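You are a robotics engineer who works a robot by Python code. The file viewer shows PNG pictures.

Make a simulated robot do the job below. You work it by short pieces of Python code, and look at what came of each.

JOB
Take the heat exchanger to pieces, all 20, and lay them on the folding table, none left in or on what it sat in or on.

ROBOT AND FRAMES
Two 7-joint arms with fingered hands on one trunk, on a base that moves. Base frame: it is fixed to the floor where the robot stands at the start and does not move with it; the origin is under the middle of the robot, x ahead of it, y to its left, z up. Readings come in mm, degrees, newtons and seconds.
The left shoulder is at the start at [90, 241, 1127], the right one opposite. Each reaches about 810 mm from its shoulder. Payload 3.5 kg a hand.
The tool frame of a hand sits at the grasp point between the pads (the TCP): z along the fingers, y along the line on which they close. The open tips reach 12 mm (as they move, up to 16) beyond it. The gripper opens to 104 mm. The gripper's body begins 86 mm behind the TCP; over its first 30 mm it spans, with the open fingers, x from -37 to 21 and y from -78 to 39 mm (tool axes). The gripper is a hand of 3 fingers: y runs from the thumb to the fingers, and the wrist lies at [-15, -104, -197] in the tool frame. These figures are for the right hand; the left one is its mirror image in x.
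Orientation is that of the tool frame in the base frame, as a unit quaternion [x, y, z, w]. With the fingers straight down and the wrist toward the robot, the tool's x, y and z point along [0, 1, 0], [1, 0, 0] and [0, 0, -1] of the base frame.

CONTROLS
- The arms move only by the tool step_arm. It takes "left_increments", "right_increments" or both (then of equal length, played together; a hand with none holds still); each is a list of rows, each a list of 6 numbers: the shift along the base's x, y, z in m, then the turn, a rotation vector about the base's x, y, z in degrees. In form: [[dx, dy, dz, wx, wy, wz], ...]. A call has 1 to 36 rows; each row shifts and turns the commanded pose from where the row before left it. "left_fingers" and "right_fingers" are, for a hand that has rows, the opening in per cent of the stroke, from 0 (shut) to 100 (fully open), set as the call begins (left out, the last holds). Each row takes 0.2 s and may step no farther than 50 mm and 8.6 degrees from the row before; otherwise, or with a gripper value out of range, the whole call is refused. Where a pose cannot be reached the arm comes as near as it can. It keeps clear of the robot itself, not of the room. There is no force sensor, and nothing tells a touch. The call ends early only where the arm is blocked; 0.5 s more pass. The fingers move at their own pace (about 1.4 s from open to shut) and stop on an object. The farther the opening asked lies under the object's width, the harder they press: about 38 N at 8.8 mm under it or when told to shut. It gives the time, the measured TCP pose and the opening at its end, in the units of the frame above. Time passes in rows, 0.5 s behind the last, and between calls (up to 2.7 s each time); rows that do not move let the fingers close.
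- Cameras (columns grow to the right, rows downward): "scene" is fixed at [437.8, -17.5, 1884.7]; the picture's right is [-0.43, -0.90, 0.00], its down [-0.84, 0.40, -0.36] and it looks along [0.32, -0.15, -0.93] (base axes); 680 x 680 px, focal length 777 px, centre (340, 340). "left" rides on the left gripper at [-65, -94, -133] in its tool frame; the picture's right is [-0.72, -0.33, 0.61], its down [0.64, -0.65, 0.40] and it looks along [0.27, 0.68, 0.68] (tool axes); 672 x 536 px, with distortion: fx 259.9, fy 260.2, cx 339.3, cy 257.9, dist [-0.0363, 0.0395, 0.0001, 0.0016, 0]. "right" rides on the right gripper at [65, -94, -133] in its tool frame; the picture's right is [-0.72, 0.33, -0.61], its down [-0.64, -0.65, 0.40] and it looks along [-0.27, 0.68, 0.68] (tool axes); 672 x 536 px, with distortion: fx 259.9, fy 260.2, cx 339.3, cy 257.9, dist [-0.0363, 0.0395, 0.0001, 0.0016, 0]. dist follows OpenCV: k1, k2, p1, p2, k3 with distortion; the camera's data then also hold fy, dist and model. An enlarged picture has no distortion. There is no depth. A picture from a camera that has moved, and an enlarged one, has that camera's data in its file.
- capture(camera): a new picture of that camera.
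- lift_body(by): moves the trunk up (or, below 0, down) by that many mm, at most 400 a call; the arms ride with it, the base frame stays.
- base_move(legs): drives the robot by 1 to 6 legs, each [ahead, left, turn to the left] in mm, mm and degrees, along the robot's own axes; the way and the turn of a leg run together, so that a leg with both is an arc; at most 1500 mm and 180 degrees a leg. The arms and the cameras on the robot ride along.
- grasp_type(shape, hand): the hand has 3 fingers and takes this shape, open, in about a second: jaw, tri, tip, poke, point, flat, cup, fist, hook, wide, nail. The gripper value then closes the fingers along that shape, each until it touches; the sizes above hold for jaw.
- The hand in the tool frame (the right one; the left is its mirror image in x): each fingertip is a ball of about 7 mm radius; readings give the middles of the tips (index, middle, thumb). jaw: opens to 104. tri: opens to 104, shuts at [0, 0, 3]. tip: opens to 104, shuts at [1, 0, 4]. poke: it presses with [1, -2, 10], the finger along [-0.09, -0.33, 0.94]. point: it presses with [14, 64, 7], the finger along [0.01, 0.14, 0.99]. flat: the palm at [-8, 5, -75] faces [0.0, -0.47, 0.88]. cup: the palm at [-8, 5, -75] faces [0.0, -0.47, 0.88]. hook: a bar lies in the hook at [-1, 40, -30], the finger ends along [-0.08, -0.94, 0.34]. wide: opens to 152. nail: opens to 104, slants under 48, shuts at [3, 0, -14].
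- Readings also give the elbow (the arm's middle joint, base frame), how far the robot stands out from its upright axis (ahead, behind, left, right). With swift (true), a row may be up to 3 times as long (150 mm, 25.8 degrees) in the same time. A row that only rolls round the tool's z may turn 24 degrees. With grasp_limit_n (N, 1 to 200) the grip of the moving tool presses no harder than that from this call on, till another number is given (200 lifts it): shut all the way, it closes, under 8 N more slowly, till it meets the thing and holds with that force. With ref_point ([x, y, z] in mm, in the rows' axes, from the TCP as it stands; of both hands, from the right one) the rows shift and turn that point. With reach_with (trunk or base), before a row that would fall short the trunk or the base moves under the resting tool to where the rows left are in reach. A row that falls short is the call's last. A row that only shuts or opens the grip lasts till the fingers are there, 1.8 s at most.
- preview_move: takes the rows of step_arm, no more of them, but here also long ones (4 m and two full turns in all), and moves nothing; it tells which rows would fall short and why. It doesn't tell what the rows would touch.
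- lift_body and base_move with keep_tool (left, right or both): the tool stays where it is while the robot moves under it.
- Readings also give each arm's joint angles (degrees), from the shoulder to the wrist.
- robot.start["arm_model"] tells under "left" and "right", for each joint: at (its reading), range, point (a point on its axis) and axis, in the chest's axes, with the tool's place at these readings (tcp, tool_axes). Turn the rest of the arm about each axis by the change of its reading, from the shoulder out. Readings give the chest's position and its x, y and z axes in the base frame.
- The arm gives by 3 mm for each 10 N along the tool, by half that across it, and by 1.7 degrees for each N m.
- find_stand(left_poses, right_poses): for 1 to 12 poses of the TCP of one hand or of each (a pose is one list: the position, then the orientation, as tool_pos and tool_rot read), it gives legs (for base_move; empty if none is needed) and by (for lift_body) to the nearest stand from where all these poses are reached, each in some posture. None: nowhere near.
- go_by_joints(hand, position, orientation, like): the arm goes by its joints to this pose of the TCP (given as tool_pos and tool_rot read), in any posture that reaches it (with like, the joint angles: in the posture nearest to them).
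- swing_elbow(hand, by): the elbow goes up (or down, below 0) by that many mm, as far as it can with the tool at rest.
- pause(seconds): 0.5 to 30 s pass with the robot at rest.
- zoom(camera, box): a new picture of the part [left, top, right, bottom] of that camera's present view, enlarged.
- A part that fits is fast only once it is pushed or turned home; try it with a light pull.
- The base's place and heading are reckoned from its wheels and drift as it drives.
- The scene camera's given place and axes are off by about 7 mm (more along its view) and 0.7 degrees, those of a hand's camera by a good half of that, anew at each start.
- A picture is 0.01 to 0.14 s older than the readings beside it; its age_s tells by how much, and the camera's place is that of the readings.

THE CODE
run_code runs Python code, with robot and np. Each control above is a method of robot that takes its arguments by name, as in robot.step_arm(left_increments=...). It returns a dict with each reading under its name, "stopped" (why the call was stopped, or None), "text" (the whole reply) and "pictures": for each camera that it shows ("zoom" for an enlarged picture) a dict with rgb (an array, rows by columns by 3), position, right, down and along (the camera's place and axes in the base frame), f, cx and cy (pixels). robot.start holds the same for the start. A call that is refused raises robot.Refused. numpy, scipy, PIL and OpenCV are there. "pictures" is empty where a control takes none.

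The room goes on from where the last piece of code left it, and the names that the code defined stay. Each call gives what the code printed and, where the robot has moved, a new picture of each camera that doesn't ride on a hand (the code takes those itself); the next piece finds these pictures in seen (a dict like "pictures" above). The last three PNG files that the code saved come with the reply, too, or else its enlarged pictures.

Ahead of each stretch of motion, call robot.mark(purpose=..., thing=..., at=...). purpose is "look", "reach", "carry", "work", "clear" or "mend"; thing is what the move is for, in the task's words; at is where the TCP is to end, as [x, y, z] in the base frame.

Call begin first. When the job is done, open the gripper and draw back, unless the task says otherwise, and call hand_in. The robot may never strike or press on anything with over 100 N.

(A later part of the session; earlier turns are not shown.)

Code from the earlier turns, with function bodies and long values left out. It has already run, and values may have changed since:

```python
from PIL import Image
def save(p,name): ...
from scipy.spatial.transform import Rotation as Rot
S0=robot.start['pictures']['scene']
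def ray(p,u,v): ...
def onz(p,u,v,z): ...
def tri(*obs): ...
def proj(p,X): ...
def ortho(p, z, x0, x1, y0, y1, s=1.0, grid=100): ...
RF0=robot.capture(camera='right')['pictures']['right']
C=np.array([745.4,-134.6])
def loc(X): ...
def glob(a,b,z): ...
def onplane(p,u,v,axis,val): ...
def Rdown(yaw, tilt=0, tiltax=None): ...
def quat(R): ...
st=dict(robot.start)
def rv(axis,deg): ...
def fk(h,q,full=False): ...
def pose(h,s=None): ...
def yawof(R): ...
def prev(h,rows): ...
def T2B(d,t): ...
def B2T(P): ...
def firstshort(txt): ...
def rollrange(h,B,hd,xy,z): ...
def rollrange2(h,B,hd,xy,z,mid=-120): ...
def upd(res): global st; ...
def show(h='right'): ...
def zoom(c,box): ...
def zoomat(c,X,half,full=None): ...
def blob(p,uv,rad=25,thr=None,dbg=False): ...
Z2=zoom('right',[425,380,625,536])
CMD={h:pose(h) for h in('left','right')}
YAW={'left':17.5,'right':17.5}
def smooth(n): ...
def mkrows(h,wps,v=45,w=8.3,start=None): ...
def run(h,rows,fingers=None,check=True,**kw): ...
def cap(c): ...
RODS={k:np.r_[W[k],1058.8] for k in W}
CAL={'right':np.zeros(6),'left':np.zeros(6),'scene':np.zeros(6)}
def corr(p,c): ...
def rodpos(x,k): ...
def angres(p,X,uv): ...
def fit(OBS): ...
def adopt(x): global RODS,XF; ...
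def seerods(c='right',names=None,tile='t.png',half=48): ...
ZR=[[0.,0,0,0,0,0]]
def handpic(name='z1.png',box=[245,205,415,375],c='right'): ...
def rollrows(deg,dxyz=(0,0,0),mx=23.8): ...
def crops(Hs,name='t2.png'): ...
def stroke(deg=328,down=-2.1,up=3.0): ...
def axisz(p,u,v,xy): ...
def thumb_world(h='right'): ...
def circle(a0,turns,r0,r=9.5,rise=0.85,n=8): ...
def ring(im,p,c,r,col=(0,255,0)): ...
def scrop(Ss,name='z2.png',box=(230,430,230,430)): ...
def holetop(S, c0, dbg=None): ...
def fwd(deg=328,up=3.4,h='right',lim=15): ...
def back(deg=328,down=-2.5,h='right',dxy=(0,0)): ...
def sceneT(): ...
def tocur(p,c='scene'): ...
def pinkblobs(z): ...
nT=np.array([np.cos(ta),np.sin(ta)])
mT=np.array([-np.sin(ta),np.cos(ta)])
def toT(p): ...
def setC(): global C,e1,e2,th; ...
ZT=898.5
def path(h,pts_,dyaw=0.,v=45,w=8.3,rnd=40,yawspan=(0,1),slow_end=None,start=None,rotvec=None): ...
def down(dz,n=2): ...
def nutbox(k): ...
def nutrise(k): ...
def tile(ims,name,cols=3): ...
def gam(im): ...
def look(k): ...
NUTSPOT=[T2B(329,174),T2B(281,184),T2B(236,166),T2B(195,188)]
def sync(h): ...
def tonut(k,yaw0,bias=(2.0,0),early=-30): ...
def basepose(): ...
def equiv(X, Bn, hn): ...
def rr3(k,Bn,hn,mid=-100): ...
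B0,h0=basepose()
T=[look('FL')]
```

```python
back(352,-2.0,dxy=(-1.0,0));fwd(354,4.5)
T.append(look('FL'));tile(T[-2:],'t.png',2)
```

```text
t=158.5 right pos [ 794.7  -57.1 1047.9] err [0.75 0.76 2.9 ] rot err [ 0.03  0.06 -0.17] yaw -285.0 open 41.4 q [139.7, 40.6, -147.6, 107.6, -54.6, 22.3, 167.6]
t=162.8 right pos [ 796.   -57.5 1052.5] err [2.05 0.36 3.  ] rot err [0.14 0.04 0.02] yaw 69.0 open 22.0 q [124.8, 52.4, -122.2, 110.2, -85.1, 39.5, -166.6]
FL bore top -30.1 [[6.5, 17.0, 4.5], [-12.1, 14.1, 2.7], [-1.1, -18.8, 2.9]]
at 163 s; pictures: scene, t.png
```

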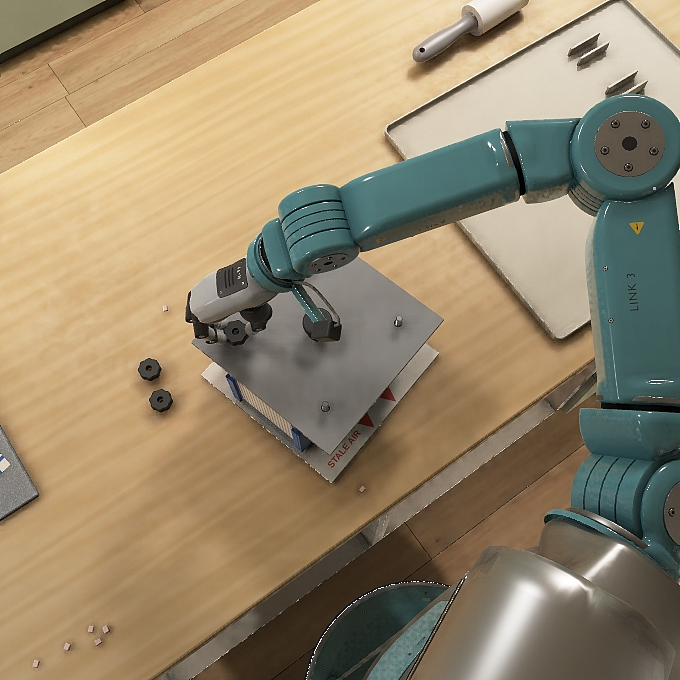

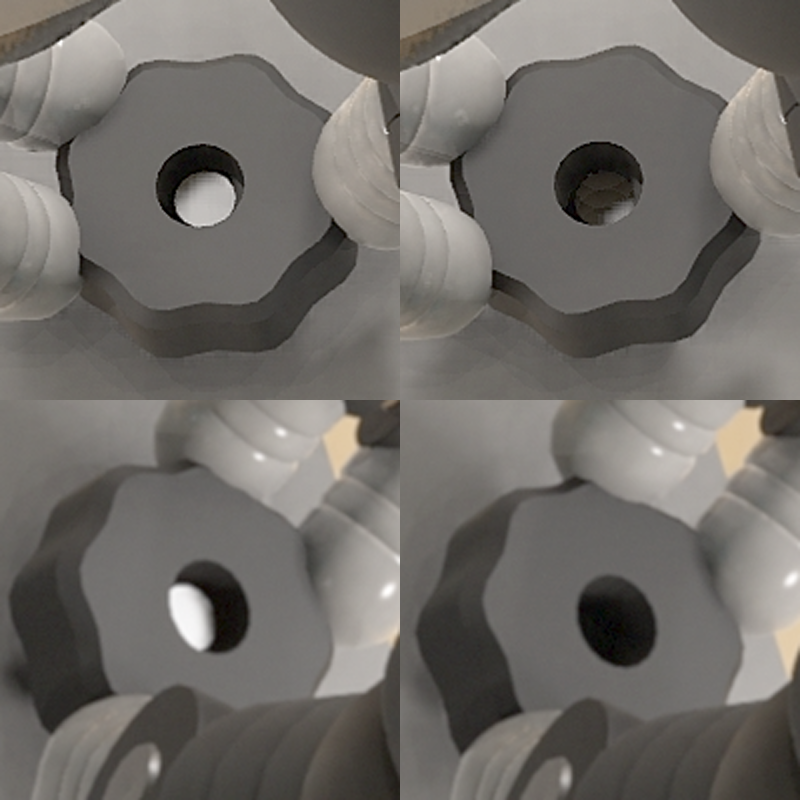

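```python
robot.mark(purpose='carry',thing='far left nut',at=[*map(float,NUTSPOT[2]),916])
run('right',[[0,0,0.002,0,0,0],[0,0,0.004,0,0,0]])
T.append(look('FL'));tile(T[-2:],'t.png',2)
```

```text
t=163.6 right pos [ 795.2  -56.8 1056. ] err [1.25 1.06 0.5 ] rot err [0.28 0.13 0.13] yaw 69.0 open 21.4 q [125.2, 52.6, -121.7, 110.1, -84.3, 40.2, -167.1]
FL bore top -13.8 [[6.1, 18.3, 3.2], [-10.7, 15.0, 4.6], [-0.9, -19.2, 2.9]]
at 164 s; pictures: scene, t.png
```

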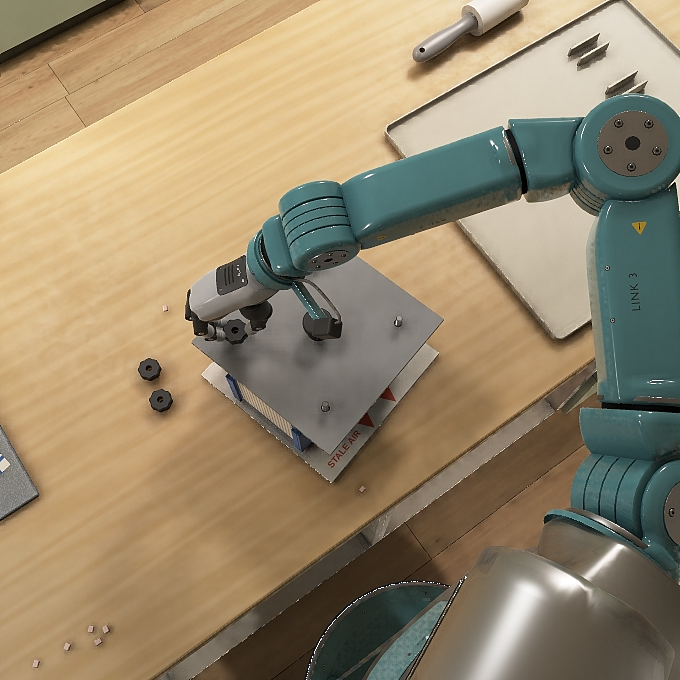

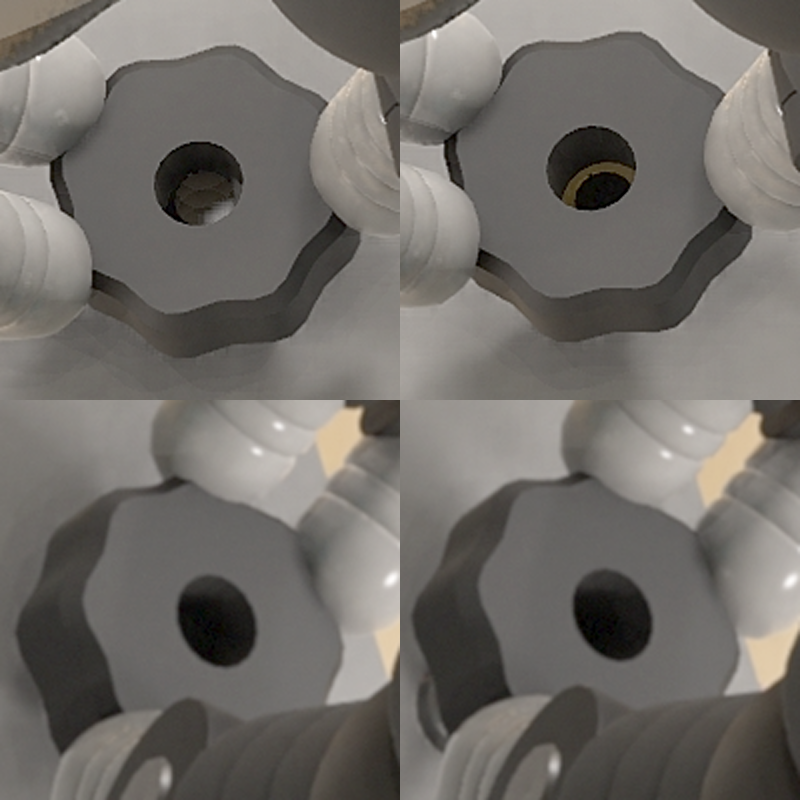

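```python
p=NUTSPOT[2]-[1.5,0];P=CMD['right'][0]
rows=[[0,0,0.008,0,0,0]]+path('right',[[P[0],P[1],1078],[*p,1072],[*p,927]],dyaw=-122,rnd=[10,45],yawspan=(0.0,0.95),start=P+[0,0,8])
rows+=[[0,0,-0.007,0,0,0],[0,0,-0.004,0,0,0]]
print(len(rows),p)
run('right',rows)
handpic();print(st['right_fingertips'],st['right_elbow'])
```

```text
19 [759.33  40.15]
t=167.9 right pos [763.   41.1 919.4] err [3.67 0.95 3.4 ] rot err [-0.03  0.1   0.09] yaw -53.0 open 21.7 q [100.2, -1.6, -119.5, 70.0, -94.5, 95.8, -30.0]
[[6.7, 17.7, 2.8], [-10.7, 15.0, 4.6], [-1.2, -19.2, 2.5]] [673.9, -139.9, 1231.7]
at 168 s; pictures: scene, z1.png
```

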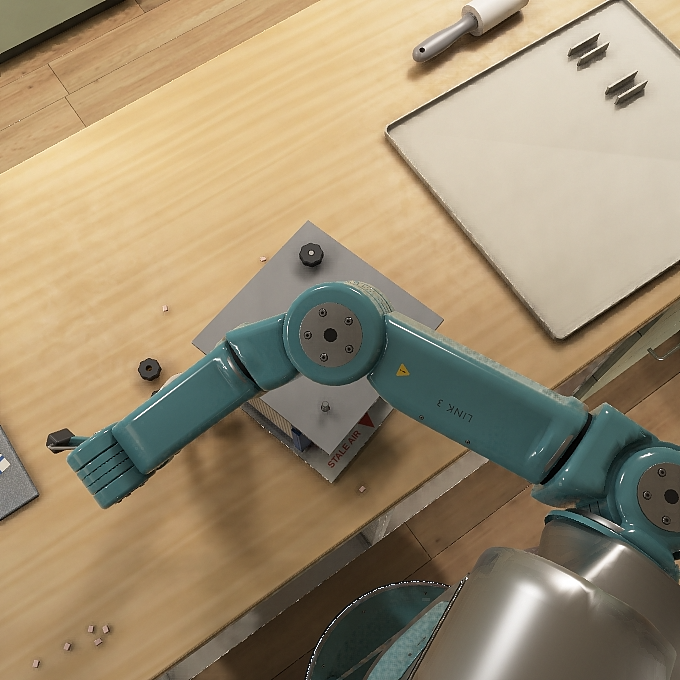

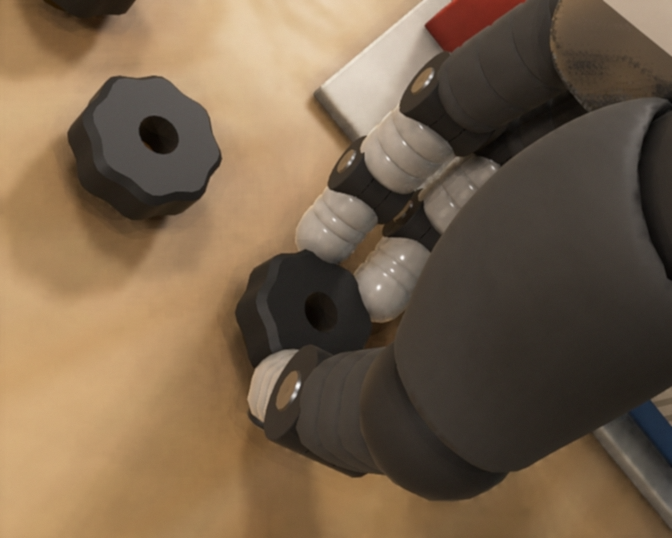

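```python
XF[1]-=2;XF[23:26]=XF[23:26];adopt(XF);setC();SC=tocur(S0)
robot.mark(purpose='clear',thing='far left nut',at=[761,40,1070])
run('right',[[0,0,0.0003,0,0,0]]*2,fingers=37,check=False)
robot.mark(purpose='reach',thing='far right nut',at=[*map(float,RODS['FR'][:2]),1041])
def tonut(k,yaw0,bias=(2.0,0),early=-45):
    tgt=RODS[k][:2]-np.array(bias);P=CMD['right'][0]
    r1=path('right',[[P[0],P[1],1082],[*tgt,1076],[*tgt,1068]],dyaw=early,rnd=[35,8],yawspan=(0.4,1))
    return r1+rollrows(yaw0-YAW['right']-early)
run('right',tonut('FR',-287))
o=seerods(names=['FR','FL'])
for y in (-297,-305): print(y,prev('right',down(27)+rollrows(y-YAW['right']))[:130])
for y in (45,50,55,60): print(y,prev('right',down(27)+rollrows(y-YAW['right']))[:130])
```

```text
t=169.6 right pos [761.1  41.5 919.7] err [1.77 1.35 3.1 ] rot err [-0.03  0.1   0.09] yaw -53.0 open 39.2 q [100.2, -1.5, -119.5, 70.3, -94.5, 95.8, -29.8]
t=173.8 right pos [ 853.3 -184.4 1069.7] err [ 0.39 -0.93  1.7 ] rot err [ 0.12 -0.07 -0.25] yaw -287.0 open 39.2 q [134.8, 66.9, -132.7, 99.3, -60.4, 47.4, 152.2]
FR (array([ 855.19, -182.01, 1041.04]), array([0.28, 1.46, 0.  ]))
FL None
-297 every row is in reach
right fingertips at the last pose, as now bent (base frame): [[861.0, -157.0, 1039.0], [876.0, -165.0, 1039.
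-305 every row is in reach
right fingertips at the last pose, as now bent (base frame): [[864.0, -158.0, 1039.0], [878.0, -168.0, 1039.
45 every row is in reach
right fingertips at the last pose, as now bent (base frame): [[868.0, -161.0, 1039.0], [880.0, -173.0, 1039.
50 every row is in reach
right fingertips at the last pose, as now bent (base frame): [[866.0, -159.0, 1039.0], [879.0, -170.0, 1039.
55 every row is in reach
right fingertips at the last pose, as now bent (base frame): [[864.0, -158.0, 1039.0], [878.0, -168.0, 1039.
60 right hand would fall short: row 17 (row 17: joint 7 at its end (1 is at the shoulder); short by 1.0 mm and 5.0 degrees; another p
at 174 s; pictures: scene, t.png
```

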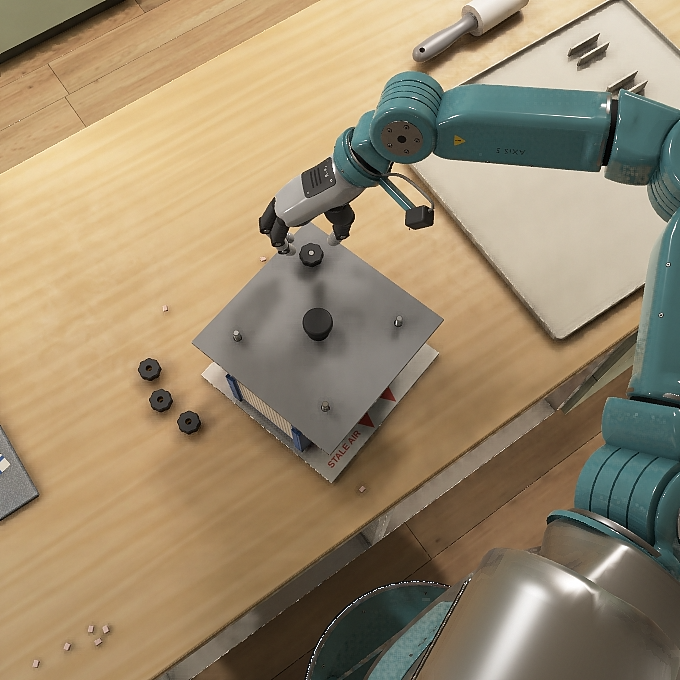

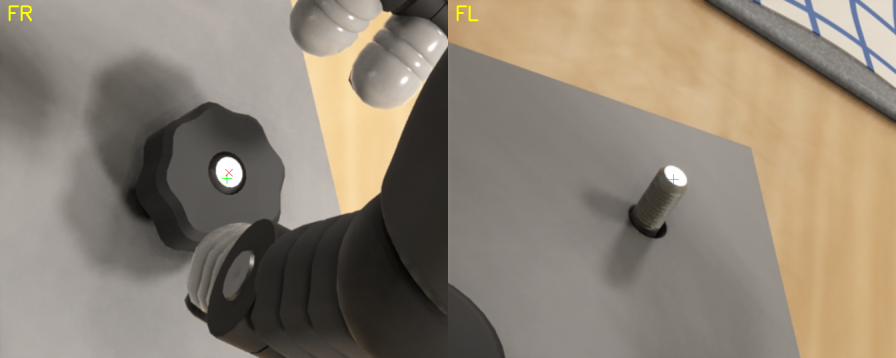

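```python
T=[look('FR')]
run('right',[[0.0005,0.0015,-0.017,0,0,-7],[0,0,-0.0115,0,0,-6]],fingers=38)
robot.mark(purpose='work',thing='far right nut',at=[855,-182,1046])
run('right',ZR+rollrows(352,(0,0,1.5)),fingers=0,grasp_limit_n=20)
T.append(look('FR'))
for i in range(3):
    back(352,-0.5);fwd(352,1.5 if i<2 else 2.5);T.append(look('FR'))
tile(T[1:],'t.png',4)
```

```text
FR bore top -15.8 [[6.2, 25.8, 3.8], [-11.0, 25.7, 4.0], [0.2, -26.5, 2.9]]
t=174.8 right pos [ 856.1 -181.4 1042.2] err [2.69 0.57 2.7 ] rot err [0.1  0.28 0.09] yaw -300.0 open 39.8 q [141.7, 64.4, -145.6, 105.3, -71.0, 36.2, 173.3]
t=179.3 right pos [ 855.8 -180.6 1044.3] err [2.39 1.37 3.3 ] rot err [-0.13 -0.12 -0.07] yaw 52.0 open 15.3 q [121.2, 71.8, -118.1, 108.9, -92.0, 47.1, -167.4]
FR bore top -18.2 [[6.5, 14.7, 4.7], [-11.9, 12.0, 3.5], [-1.9, -20.2, 3.0]]
t=183.6 right pos [ 855.8 -180.7 1044.1] err [2.39 1.27 3.6 ] rot err [0.15 0.03 0.2 ] yaw -300.0 open 39.4 q [140.9, 64.7, -145.1, 105.1, -71.4, 36.2, 173.1]
t=187.7 right pos [ 855.6 -182.8 1045. ] err [ 2.19 -0.83  3.  ] rot err [0.06 0.06 0.19] yaw 52.0 open 20.5 q [122.3, 71.8, -118.9, 108.7, -91.0, 47.2, -167.9]
FR bore top -20.7 [[6.1, 16.6, 3.9], [-10.5, 13.9, 3.2], [-1.0, -20.4, 3.1]]
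t=192.0 right pos [ 857.2 -181.5 1046.2] err [3.79 0.47 4.7 ] rot err [ 0.32  0.23 -0.02] yaw -300.0 open 40.0 q [142.8, 64.4, -146.5, 105.3, -70.2, 36.1, 172.8]
t=196.2 right pos [ 857.7 -184.8 1045.8] err [ 4.29 -2.83  2.8 ] rot err [-0.39 -0.51  0.19] yaw 52.0 open 19.3 q [123.7, 71.6, -120.7, 108.9, -91.6, 46.9, -167.8]
FR bore top -23.0 [[7.3, 18.2, 4.7], [-10.7, 11.8, 3.0], [0.6, -20.2, 2.2]]
t=200.4 right pos [ 855.4 -181.9 1045.1] err [1.99 0.07 2.6 ] rot err [0.21 0.26 0.2 ] yaw -300.0 open 39.4 q [142.2, 64.3, -146.2, 105.1, -70.3, 36.1, 172.6]
t=204.5 right pos [ 856.2 -182.6 1048.6] err [ 2.79 -0.63  3.6 ] rot err [-0.09 -0.37  0.08] yaw 52.0 open 18.8 q [124.6, 71.7, -120.9, 109.1, -90.8, 47.0, -167.9]
FR bore top -25.3 [[5.1, 16.1, 4.5], [-10.7, 12.5, 4.5], [-1.0, -19.6, 2.5]]
at 205 s; pictures: scene, t.png
```

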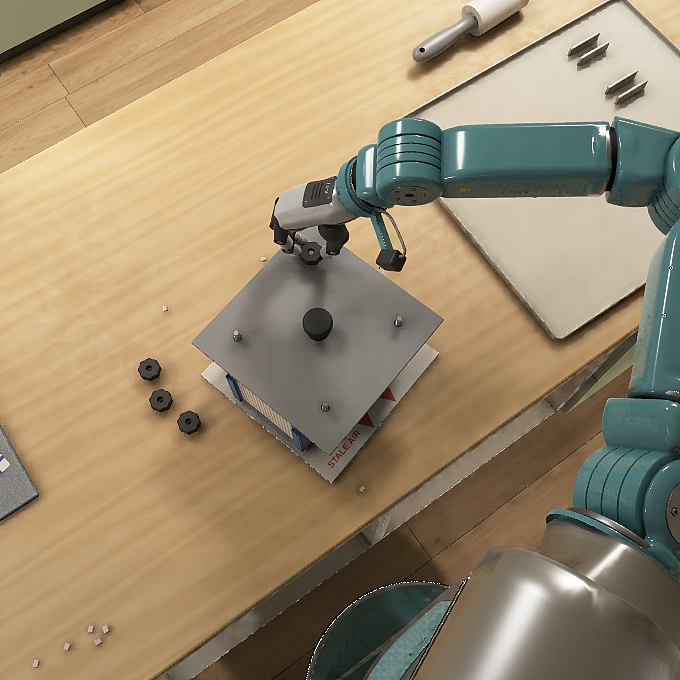

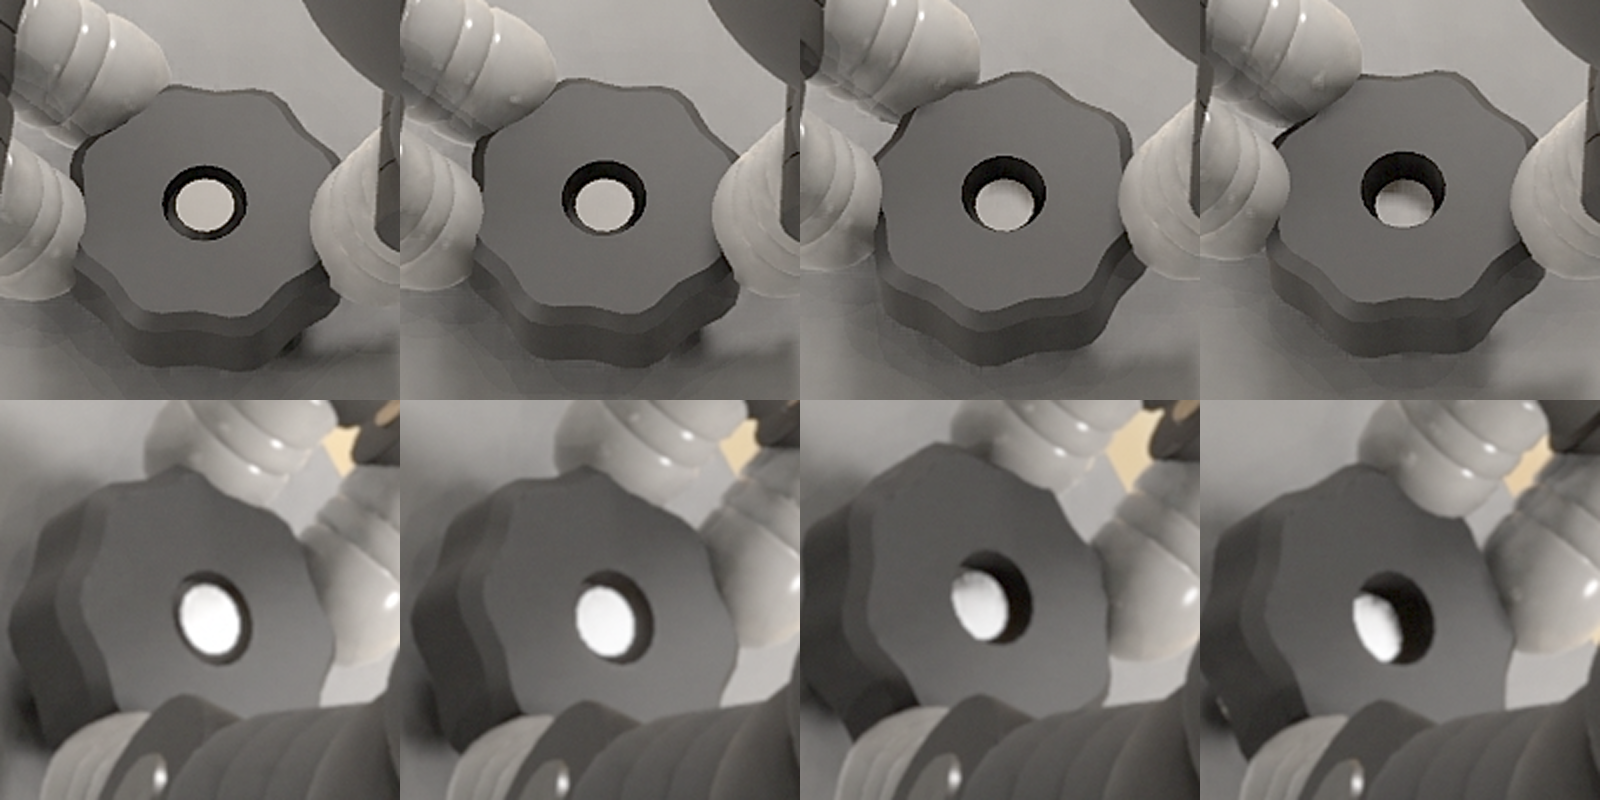

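```python
back(350,-4.0,dxy=(-0.7,0));fwd(351,4.5)
T.append(look('FR'));tile(T[-2:],'t.png',2)
```

```text
t=208.6 right pos [ 853.8 -182.9 1044.2] err [ 1.09 -0.93  3.2 ] rot err [ 0.12 -0.08  0.09] yaw -298.0 open 39.5 q [135.5, 67.6, -136.8, 105.1, -73.9, 40.3, 172.1]
t=212.6 right pos [ 854.4 -181.8 1048.9] err [1.69 0.17 3.4 ] rot err [-0.13  0.25  0.06] yaw 53.0 open 19.9 q [125.0, 71.6, -120.5, 108.9, -89.1, 47.9, -169.3]
FR bore top -28.4 [[4.5, 17.1, 3.4], [-10.8, 16.0, 3.1], [-1.3, -17.6, 2.8]]
at 213 s; pictures: scene, t.png
```

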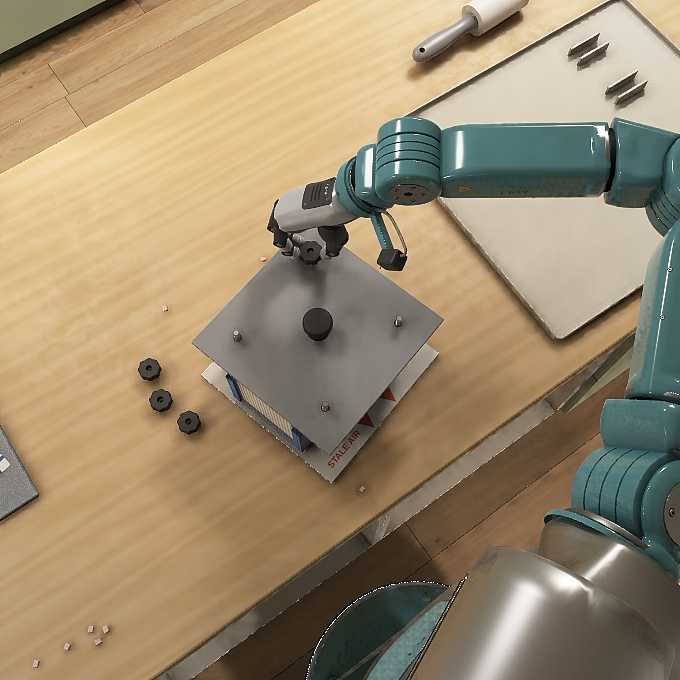

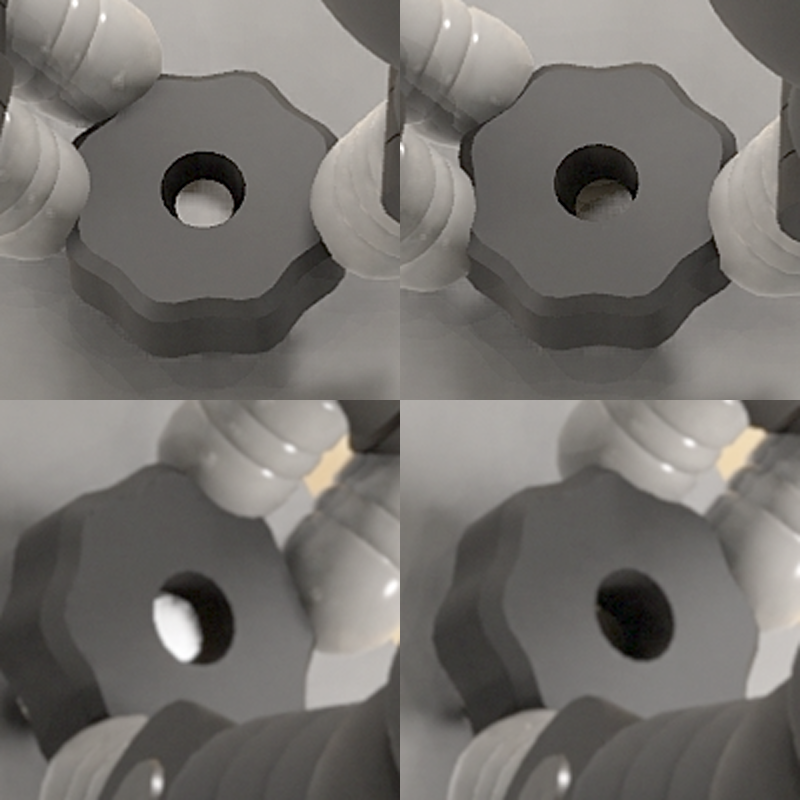

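```python
robot.mark(purpose='carry',thing='far right nut',at=[*map(float,NUTSPOT[3]),916])
run('right',[[0,0,0.002,0,0,0],[0,0,0.004,0,0,0]])
T.append(look('FR'));tile(T[-2:],'t.png',2)
```

```text
t=213.5 right pos [ 853.6 -182.  1054.2] err [ 0.89 -0.03  2.7 ] rot err [-0.27  0.17 -0.09] yaw 53.0 open 19.5 q [125.7, 71.7, -119.9, 108.9, -88.7, 49.1, -169.2]
FR bore top -9.9 [[5.6, 17.3, 5.0], [-11.1, 15.5, 3.4], [-0.4, -20.3, 3.7]]
at 213 s; pictures: scene, t.png
```

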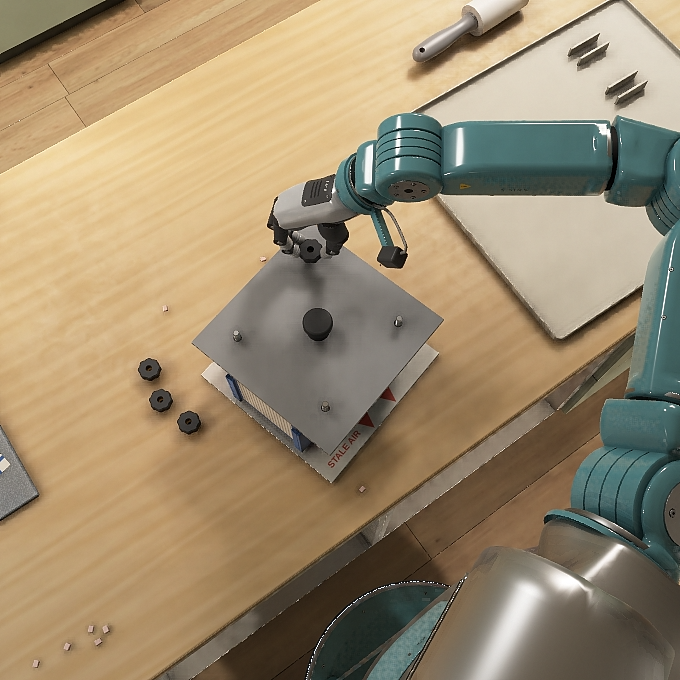

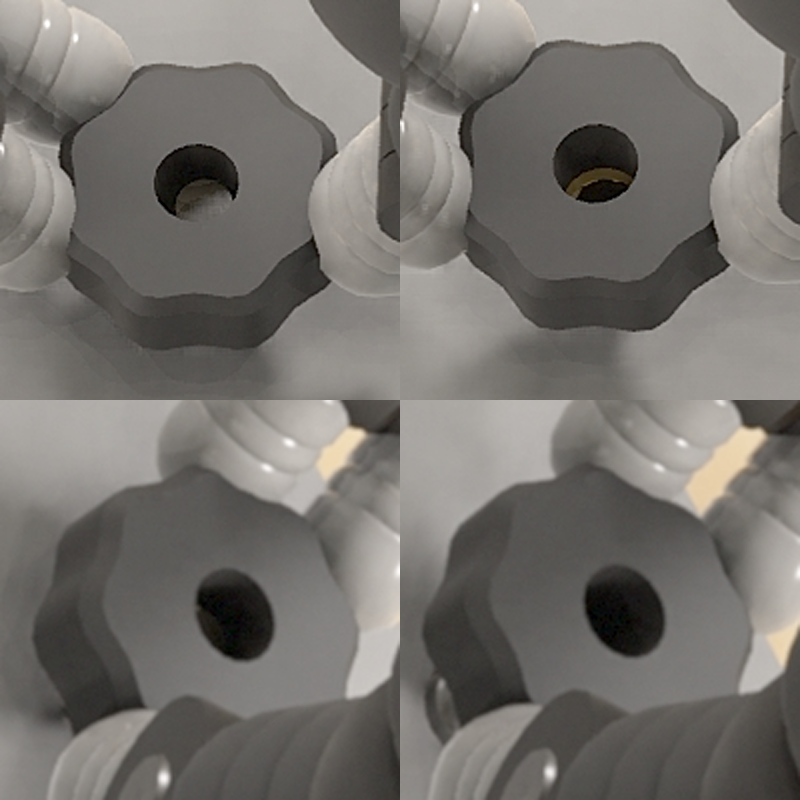

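```python
p=T2B(194,184)-[2,0];P=CMD['right'][0]
rows=[[0,0,0.008,0,0,0]]+path('right',[[P[0],P[1],1088],[*p,1086],[*p,925]],dyaw=-118,rnd=[15,50],yawspan=(0.0,0.92),start=P+[0,0,8])
rows+=[[0,0,-0.007,0,0,0],[0,0,-0.005,0,0,0]]
print(len(rows),p)
run('right',rows)
handpic();print(st['right_fingertips'],st['right_elbow'])
```

```text
19 [714.57  51.51]
t=217.9 right pos [716.2  52.6 916. ] err [1.63 1.09 3.  ] rot err [ 0.14 -0.11  0.18] yaw -65.0 open 21.2 q [88.3, -3.1, -101.7, 67.0, -104.4, 111.9, -18.3]
[[7.2, 16.8, 3.7], [-11.1, 15.5, 3.4], [1.3, -20.8, 3.4]] [666.8, -132.5, 1180.0]
at 218 s; pictures: scene, z1.png
```

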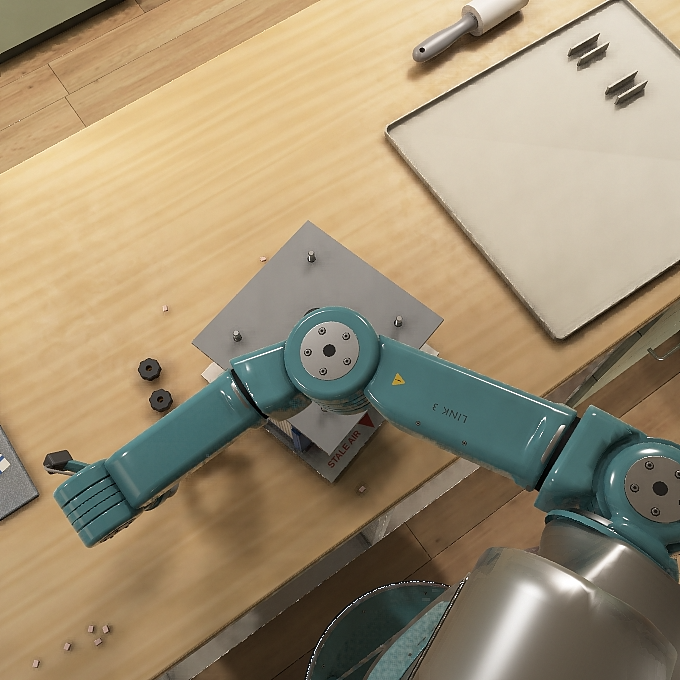

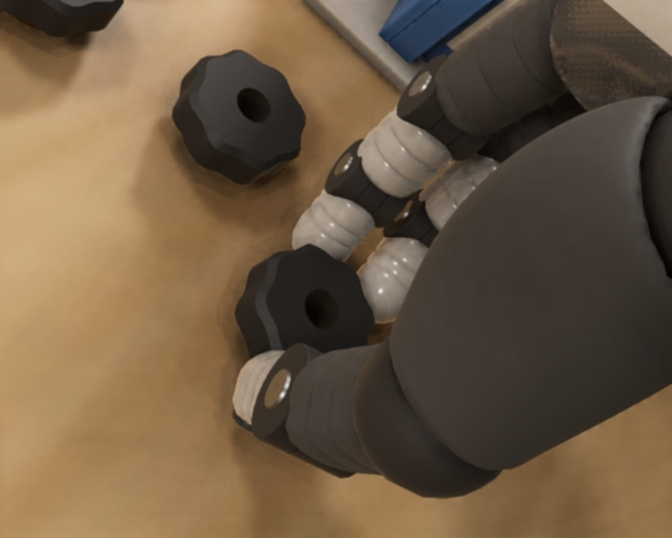

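```python
robot.mark(purpose='clear',thing='far right nut',at=[716,52,1085])
run('right',[[0,0,0.0003,0,0,0]]*2,fingers=37,check=False)
robot.mark(purpose='reach',thing='lid',at=[*map(float,C),1043])
P=CMD['right'][0]
r1=path('right',[[P[0],P[1],1095],[C[0]-2,C[1],1092]],dyaw=40,rnd=[45],yawspan=(0.35,1))
run('right',r1[:1]);run('right',r1[1:],fingers=58) if 0 else None
```

```text
t=219.4 right pos [715.8  51.7 916.4] err [1.23 0.19 2.8 ] rot err [ 0.14 -0.11  0.18] yaw -65.0 open 36.8 q [88.3, -2.9, -101.7, 67.4, -104.3, 112.0, -18.1]
t=220.1 right pos [716.1  51.4 941.5] err [ 1.53 -0.11  3.32] rot err [ 0.25 -0.09  0.18] yaw -65.0 open 36.9 q [90.9, -2.1, -100.1, 69.4, -102.6, 114.3, -17.8]
at 220 s; pictures: scene
```

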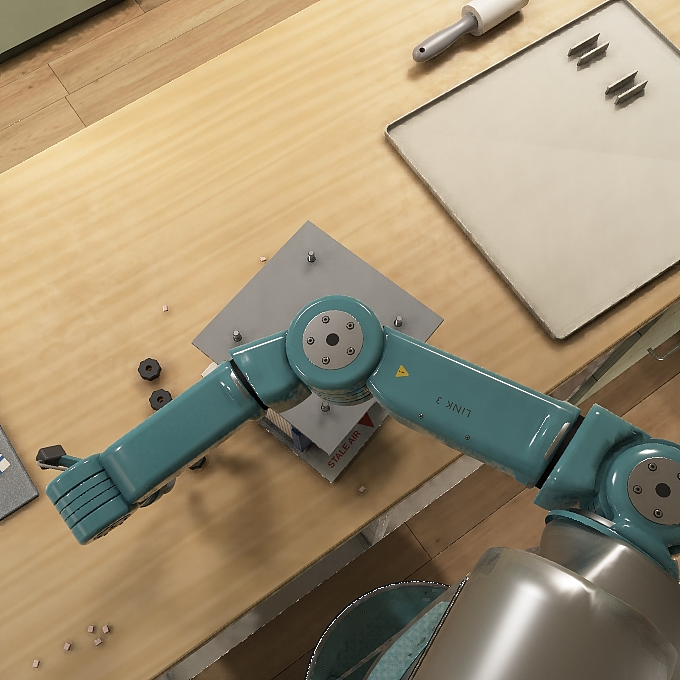

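```python
run('right',r1[1:],fingers=58)
Rk=cap('right');save(Rk,'r.png')
zk=zoom('right',[330,20,600,240]);save(zk,'z1.png')
```

```text
t=222.4 right pos [ 763.8 -149.2 1097.9] err [2.53 0.6  5.9 ] rot err [ 0.05 -0.08  0.09] yaw -25.0 open 58.3 q [137.0, 43.2, -122.5, 127.0, -98.2, 93.8, -52.9]
at 222 s; pictures: scene, r.png, z1.png
```

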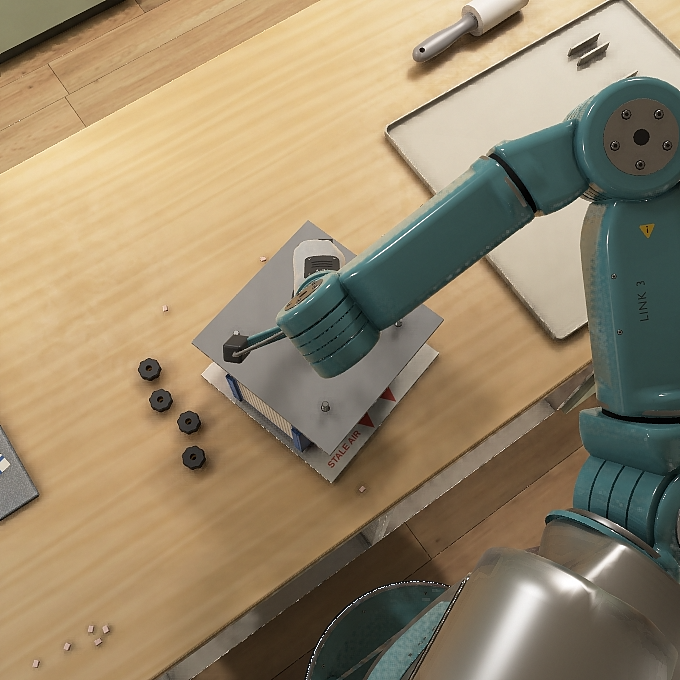

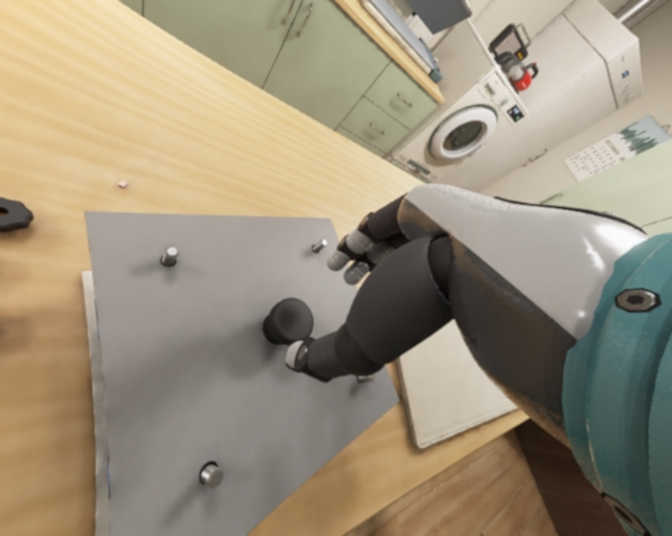

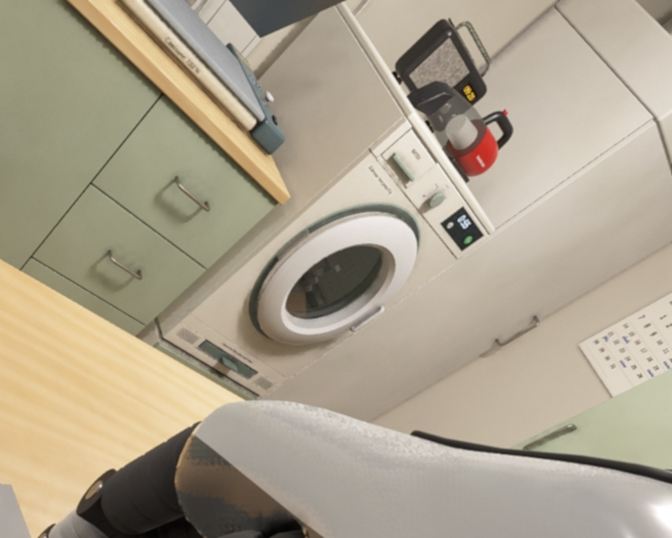

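```python
print(st['chest position'],st['robot x, y, heading'])
a=ortho(toT(tocur(RF0,'right')),ZT,-60,780,-1250,-650,0.9,grid=100)
b=ortho(toT(corr(Z2,CAL['right'])),ZT,-60,780,-1250,-650,0.9,grid=100)
Image.fromarray(np.hstack([a,b])).save('o1.png')
zk=zoom('right',[235,275,345,375]);zkc=corr(zk,CAL['right']);im=gam(zk['rgb']).copy()
for zz,r_,col in ((1052,16,(0,255,0)),(1044,17,(255,255,0)),(1025,13,(0,255,255))): ring(im,zkc,np.r_[C,zz],r_,col)
Image.fromarray(im).save('z1.png')
o=seerods()
```

```text
[295.2, -96.5, 1229.6] [262.2, -115.7, 26.3]
NL None
NR None
FL None
FR None
at 222 s; pictures: o1.png, z1.png, t.png
```

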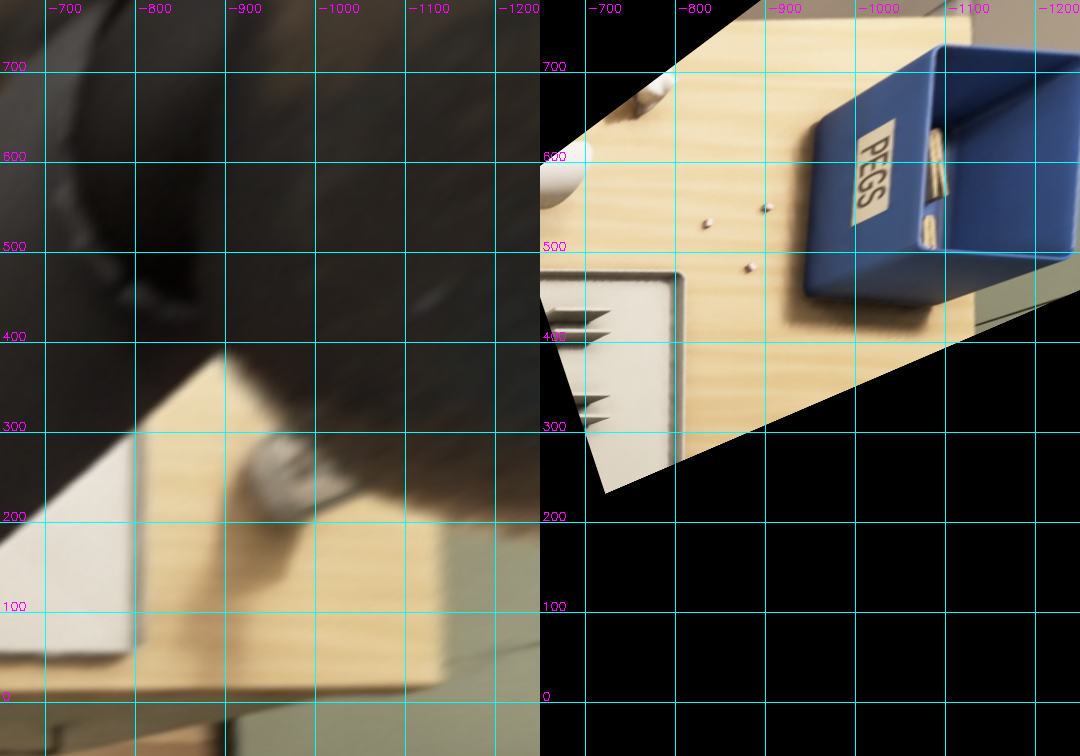

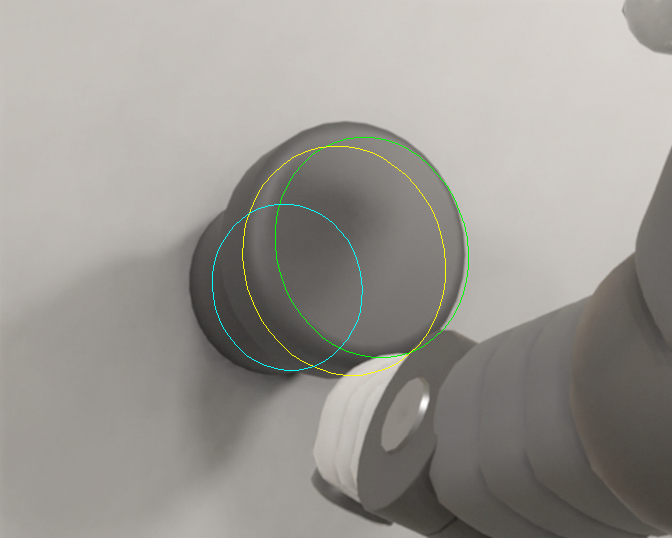

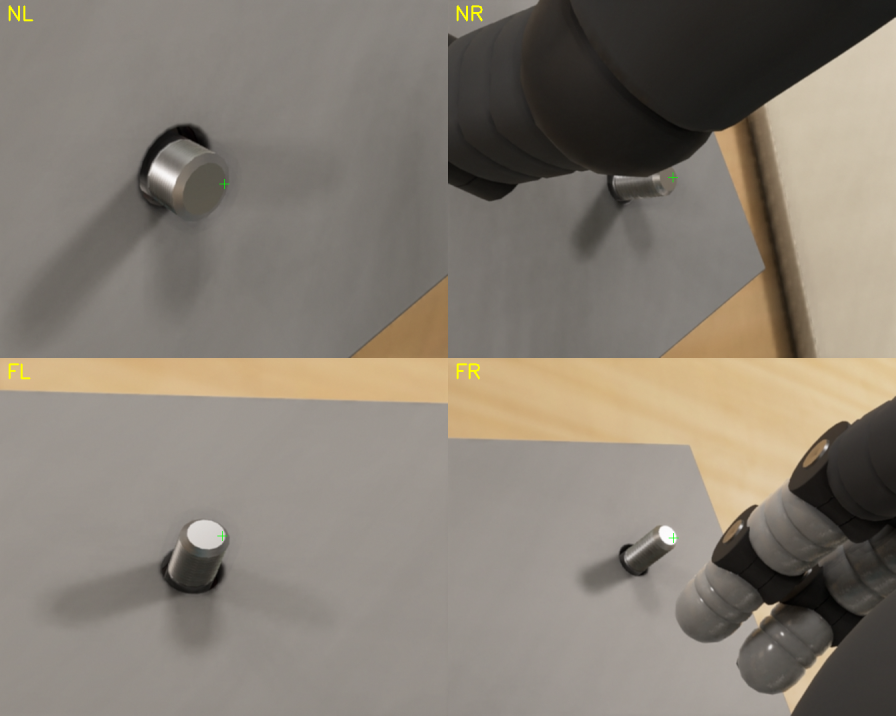

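```python
sync('right')
P=CMD['right'][0]
run('right',path('right',[[C[0]-0.5,C[1]+1.0,1070],[C[0]-0.5,C[1]+1.0,1042]],v=25,rnd=10))
run('right',ZR,fingers=0,grasp_limit_n=35,check=False);print(st['right_fingertips'])
handpic('z1.png')
robot.mark(purpose='carry',thing='lid',at=[*map(float,T2B(90,-925)),920])
run('right',[[0,0,0.004,0,0,0],[0,0,0.008,0,0,0],[0,0,0.010,0,0,0],[0,0,0.014,0,0,0],[0,0,0.014,0,0,0]])
print(st['right_fingertips'])
handpic('z2.png');save(cap('right'),'r.png')
```

```text
t=223.7 right pos [ 761.8 -148.5 1038.1] err [-0.97  0.3  -3.9 ] rot err [-0.1  -0.06 -0.26] yaw -24.9 open 58.3 q [129.3, 41.9, -126.0, 128.9, -106.3, 90.9, -45.9]
t=225.7 right pos [ 762.2 -147.8 1037.9] err [-0.57  1.   -4.1 ] rot err [-0.1  -0.06 -0.26] yaw -24.9 open 22.9 q [129.3, 41.8, -126.0, 128.9, -106.4, 90.9, -45.7]
[[6.2, 17.0, 3.7], [-11.2, 14.8, 2.6], [0.5, -18.6, 1.4]]
t=227.2 right pos [ 759.5 -150.8 1091.6] err [-3.27 -2.   -0.4 ] rot err [ 0.   -0.   -0.25] yaw -24.9 open 19.3 q [136.3, 43.2, -122.6, 128.0, -98.7, 93.9, -51.4]
[[4.9, 17.5, 3.9], [-10.2, 16.5, 4.4], [-0.2, -17.9, 2.4]]
at 227 s; pictures: scene, z1.png, z2.png, r.png
```

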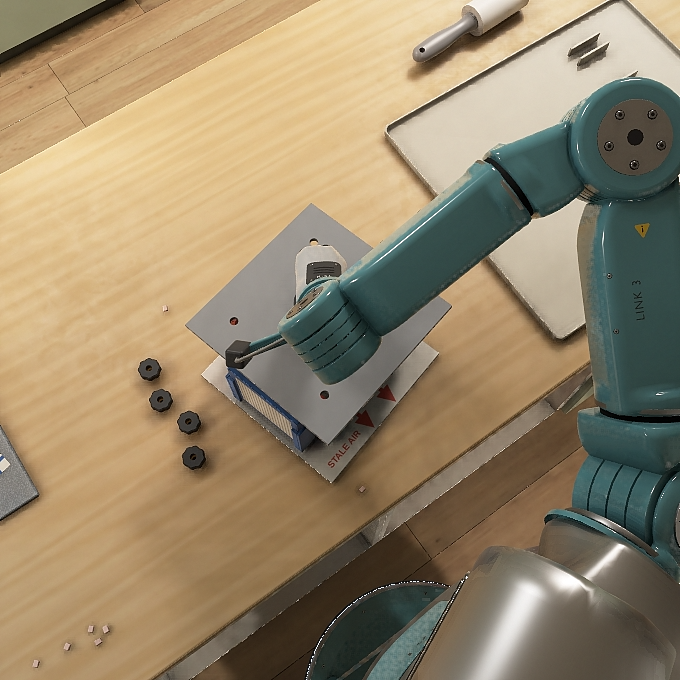

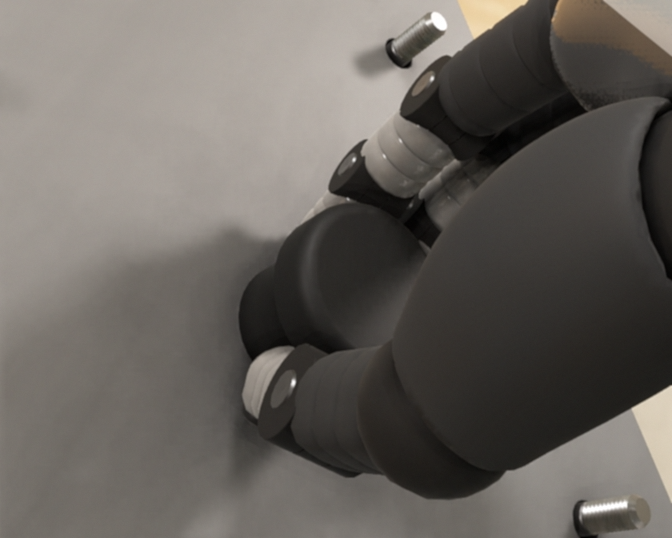

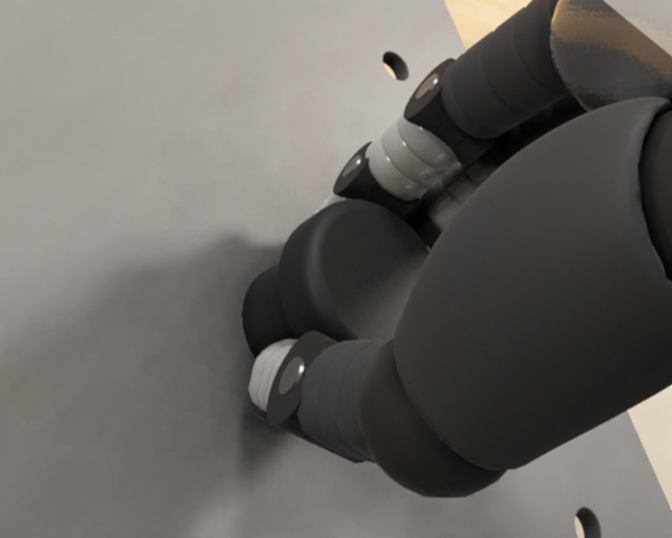

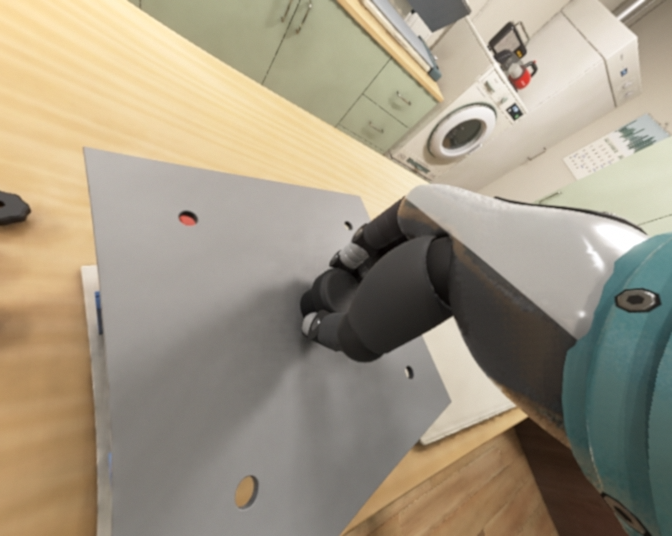

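```python
def legto(Bn,hn):
    B0,h0=basepose();dth=hn-h0;d=np.array(Bn)-B0
    k=np.sinc(np.radians(dth)/2/np.pi)
    al=Rot.from_euler('z',-(h0+dth/2),degrees=True).apply(np.r_[d,0])[:2]/k
    return [float(al[0]),float(al[1]),float(dth)]
def drive(Bn,hn,**kw):
    B0,h0=basepose();leg=legto(Bn,hn)
    res=upd(robot.base_move(legs=[leg],**kw));B1,h1=basepose()
    Rz=Rot.from_euler('z',h1-h0,degrees=True)
    for h in('left','right'):
        if kw.get('keep_tool') in(h,'both'): continue
        P,R=CMD[h];CMD[h]=(np.r_[B1,0]+Rz.apply(P-np.r_[B0,0]),Rz.as_matrix()@R);YAW[h]+=h1-h0
    print('t',st['clock'],'base',st['robot x, y, heading'],'T',B2T(B1),'R err',pose('right')[0]-CMD['right'][0],'L err',pose('left')[0]-CMD['left'][0])
    return res
drive(T2B(-282,-220),9.0)
show();show('left')
save(cap('right'),'r.png');save(cap('left'),'l.png')
zs=zoom('scene',[190,215,450,490]);save(zs,'z1.png')
```

```text
t 229.8 base [304.0, -420.2, 8.9] T [-285.88 -219.04] R err [-0.07 -1.92 -3.  ] L err [ 2.83 -1.38  0.4 ]
t=229.8 right pos [ 771.7 -603.4 1089. ] yaw -42.6 z [0.002, -0.004, -1.0] open 19.3 q [136.2, 43.1, -122.6, 128.0, -98.8, 93.9, -51.3] base [304.0, -420.2, 8.9]
t=229.8 left pos [ 828.  -204.5 1407.1] yaw 9.1 z [0.0, 0.0, -1.0] open 103.2 q [123.4, 7.6, -45.3, 51.2, 52.1, -114.9, 30.9] base [304.0, -420.2, 8.9]
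at 230 s; pictures: scene, r.png, l.png, z1.png
```

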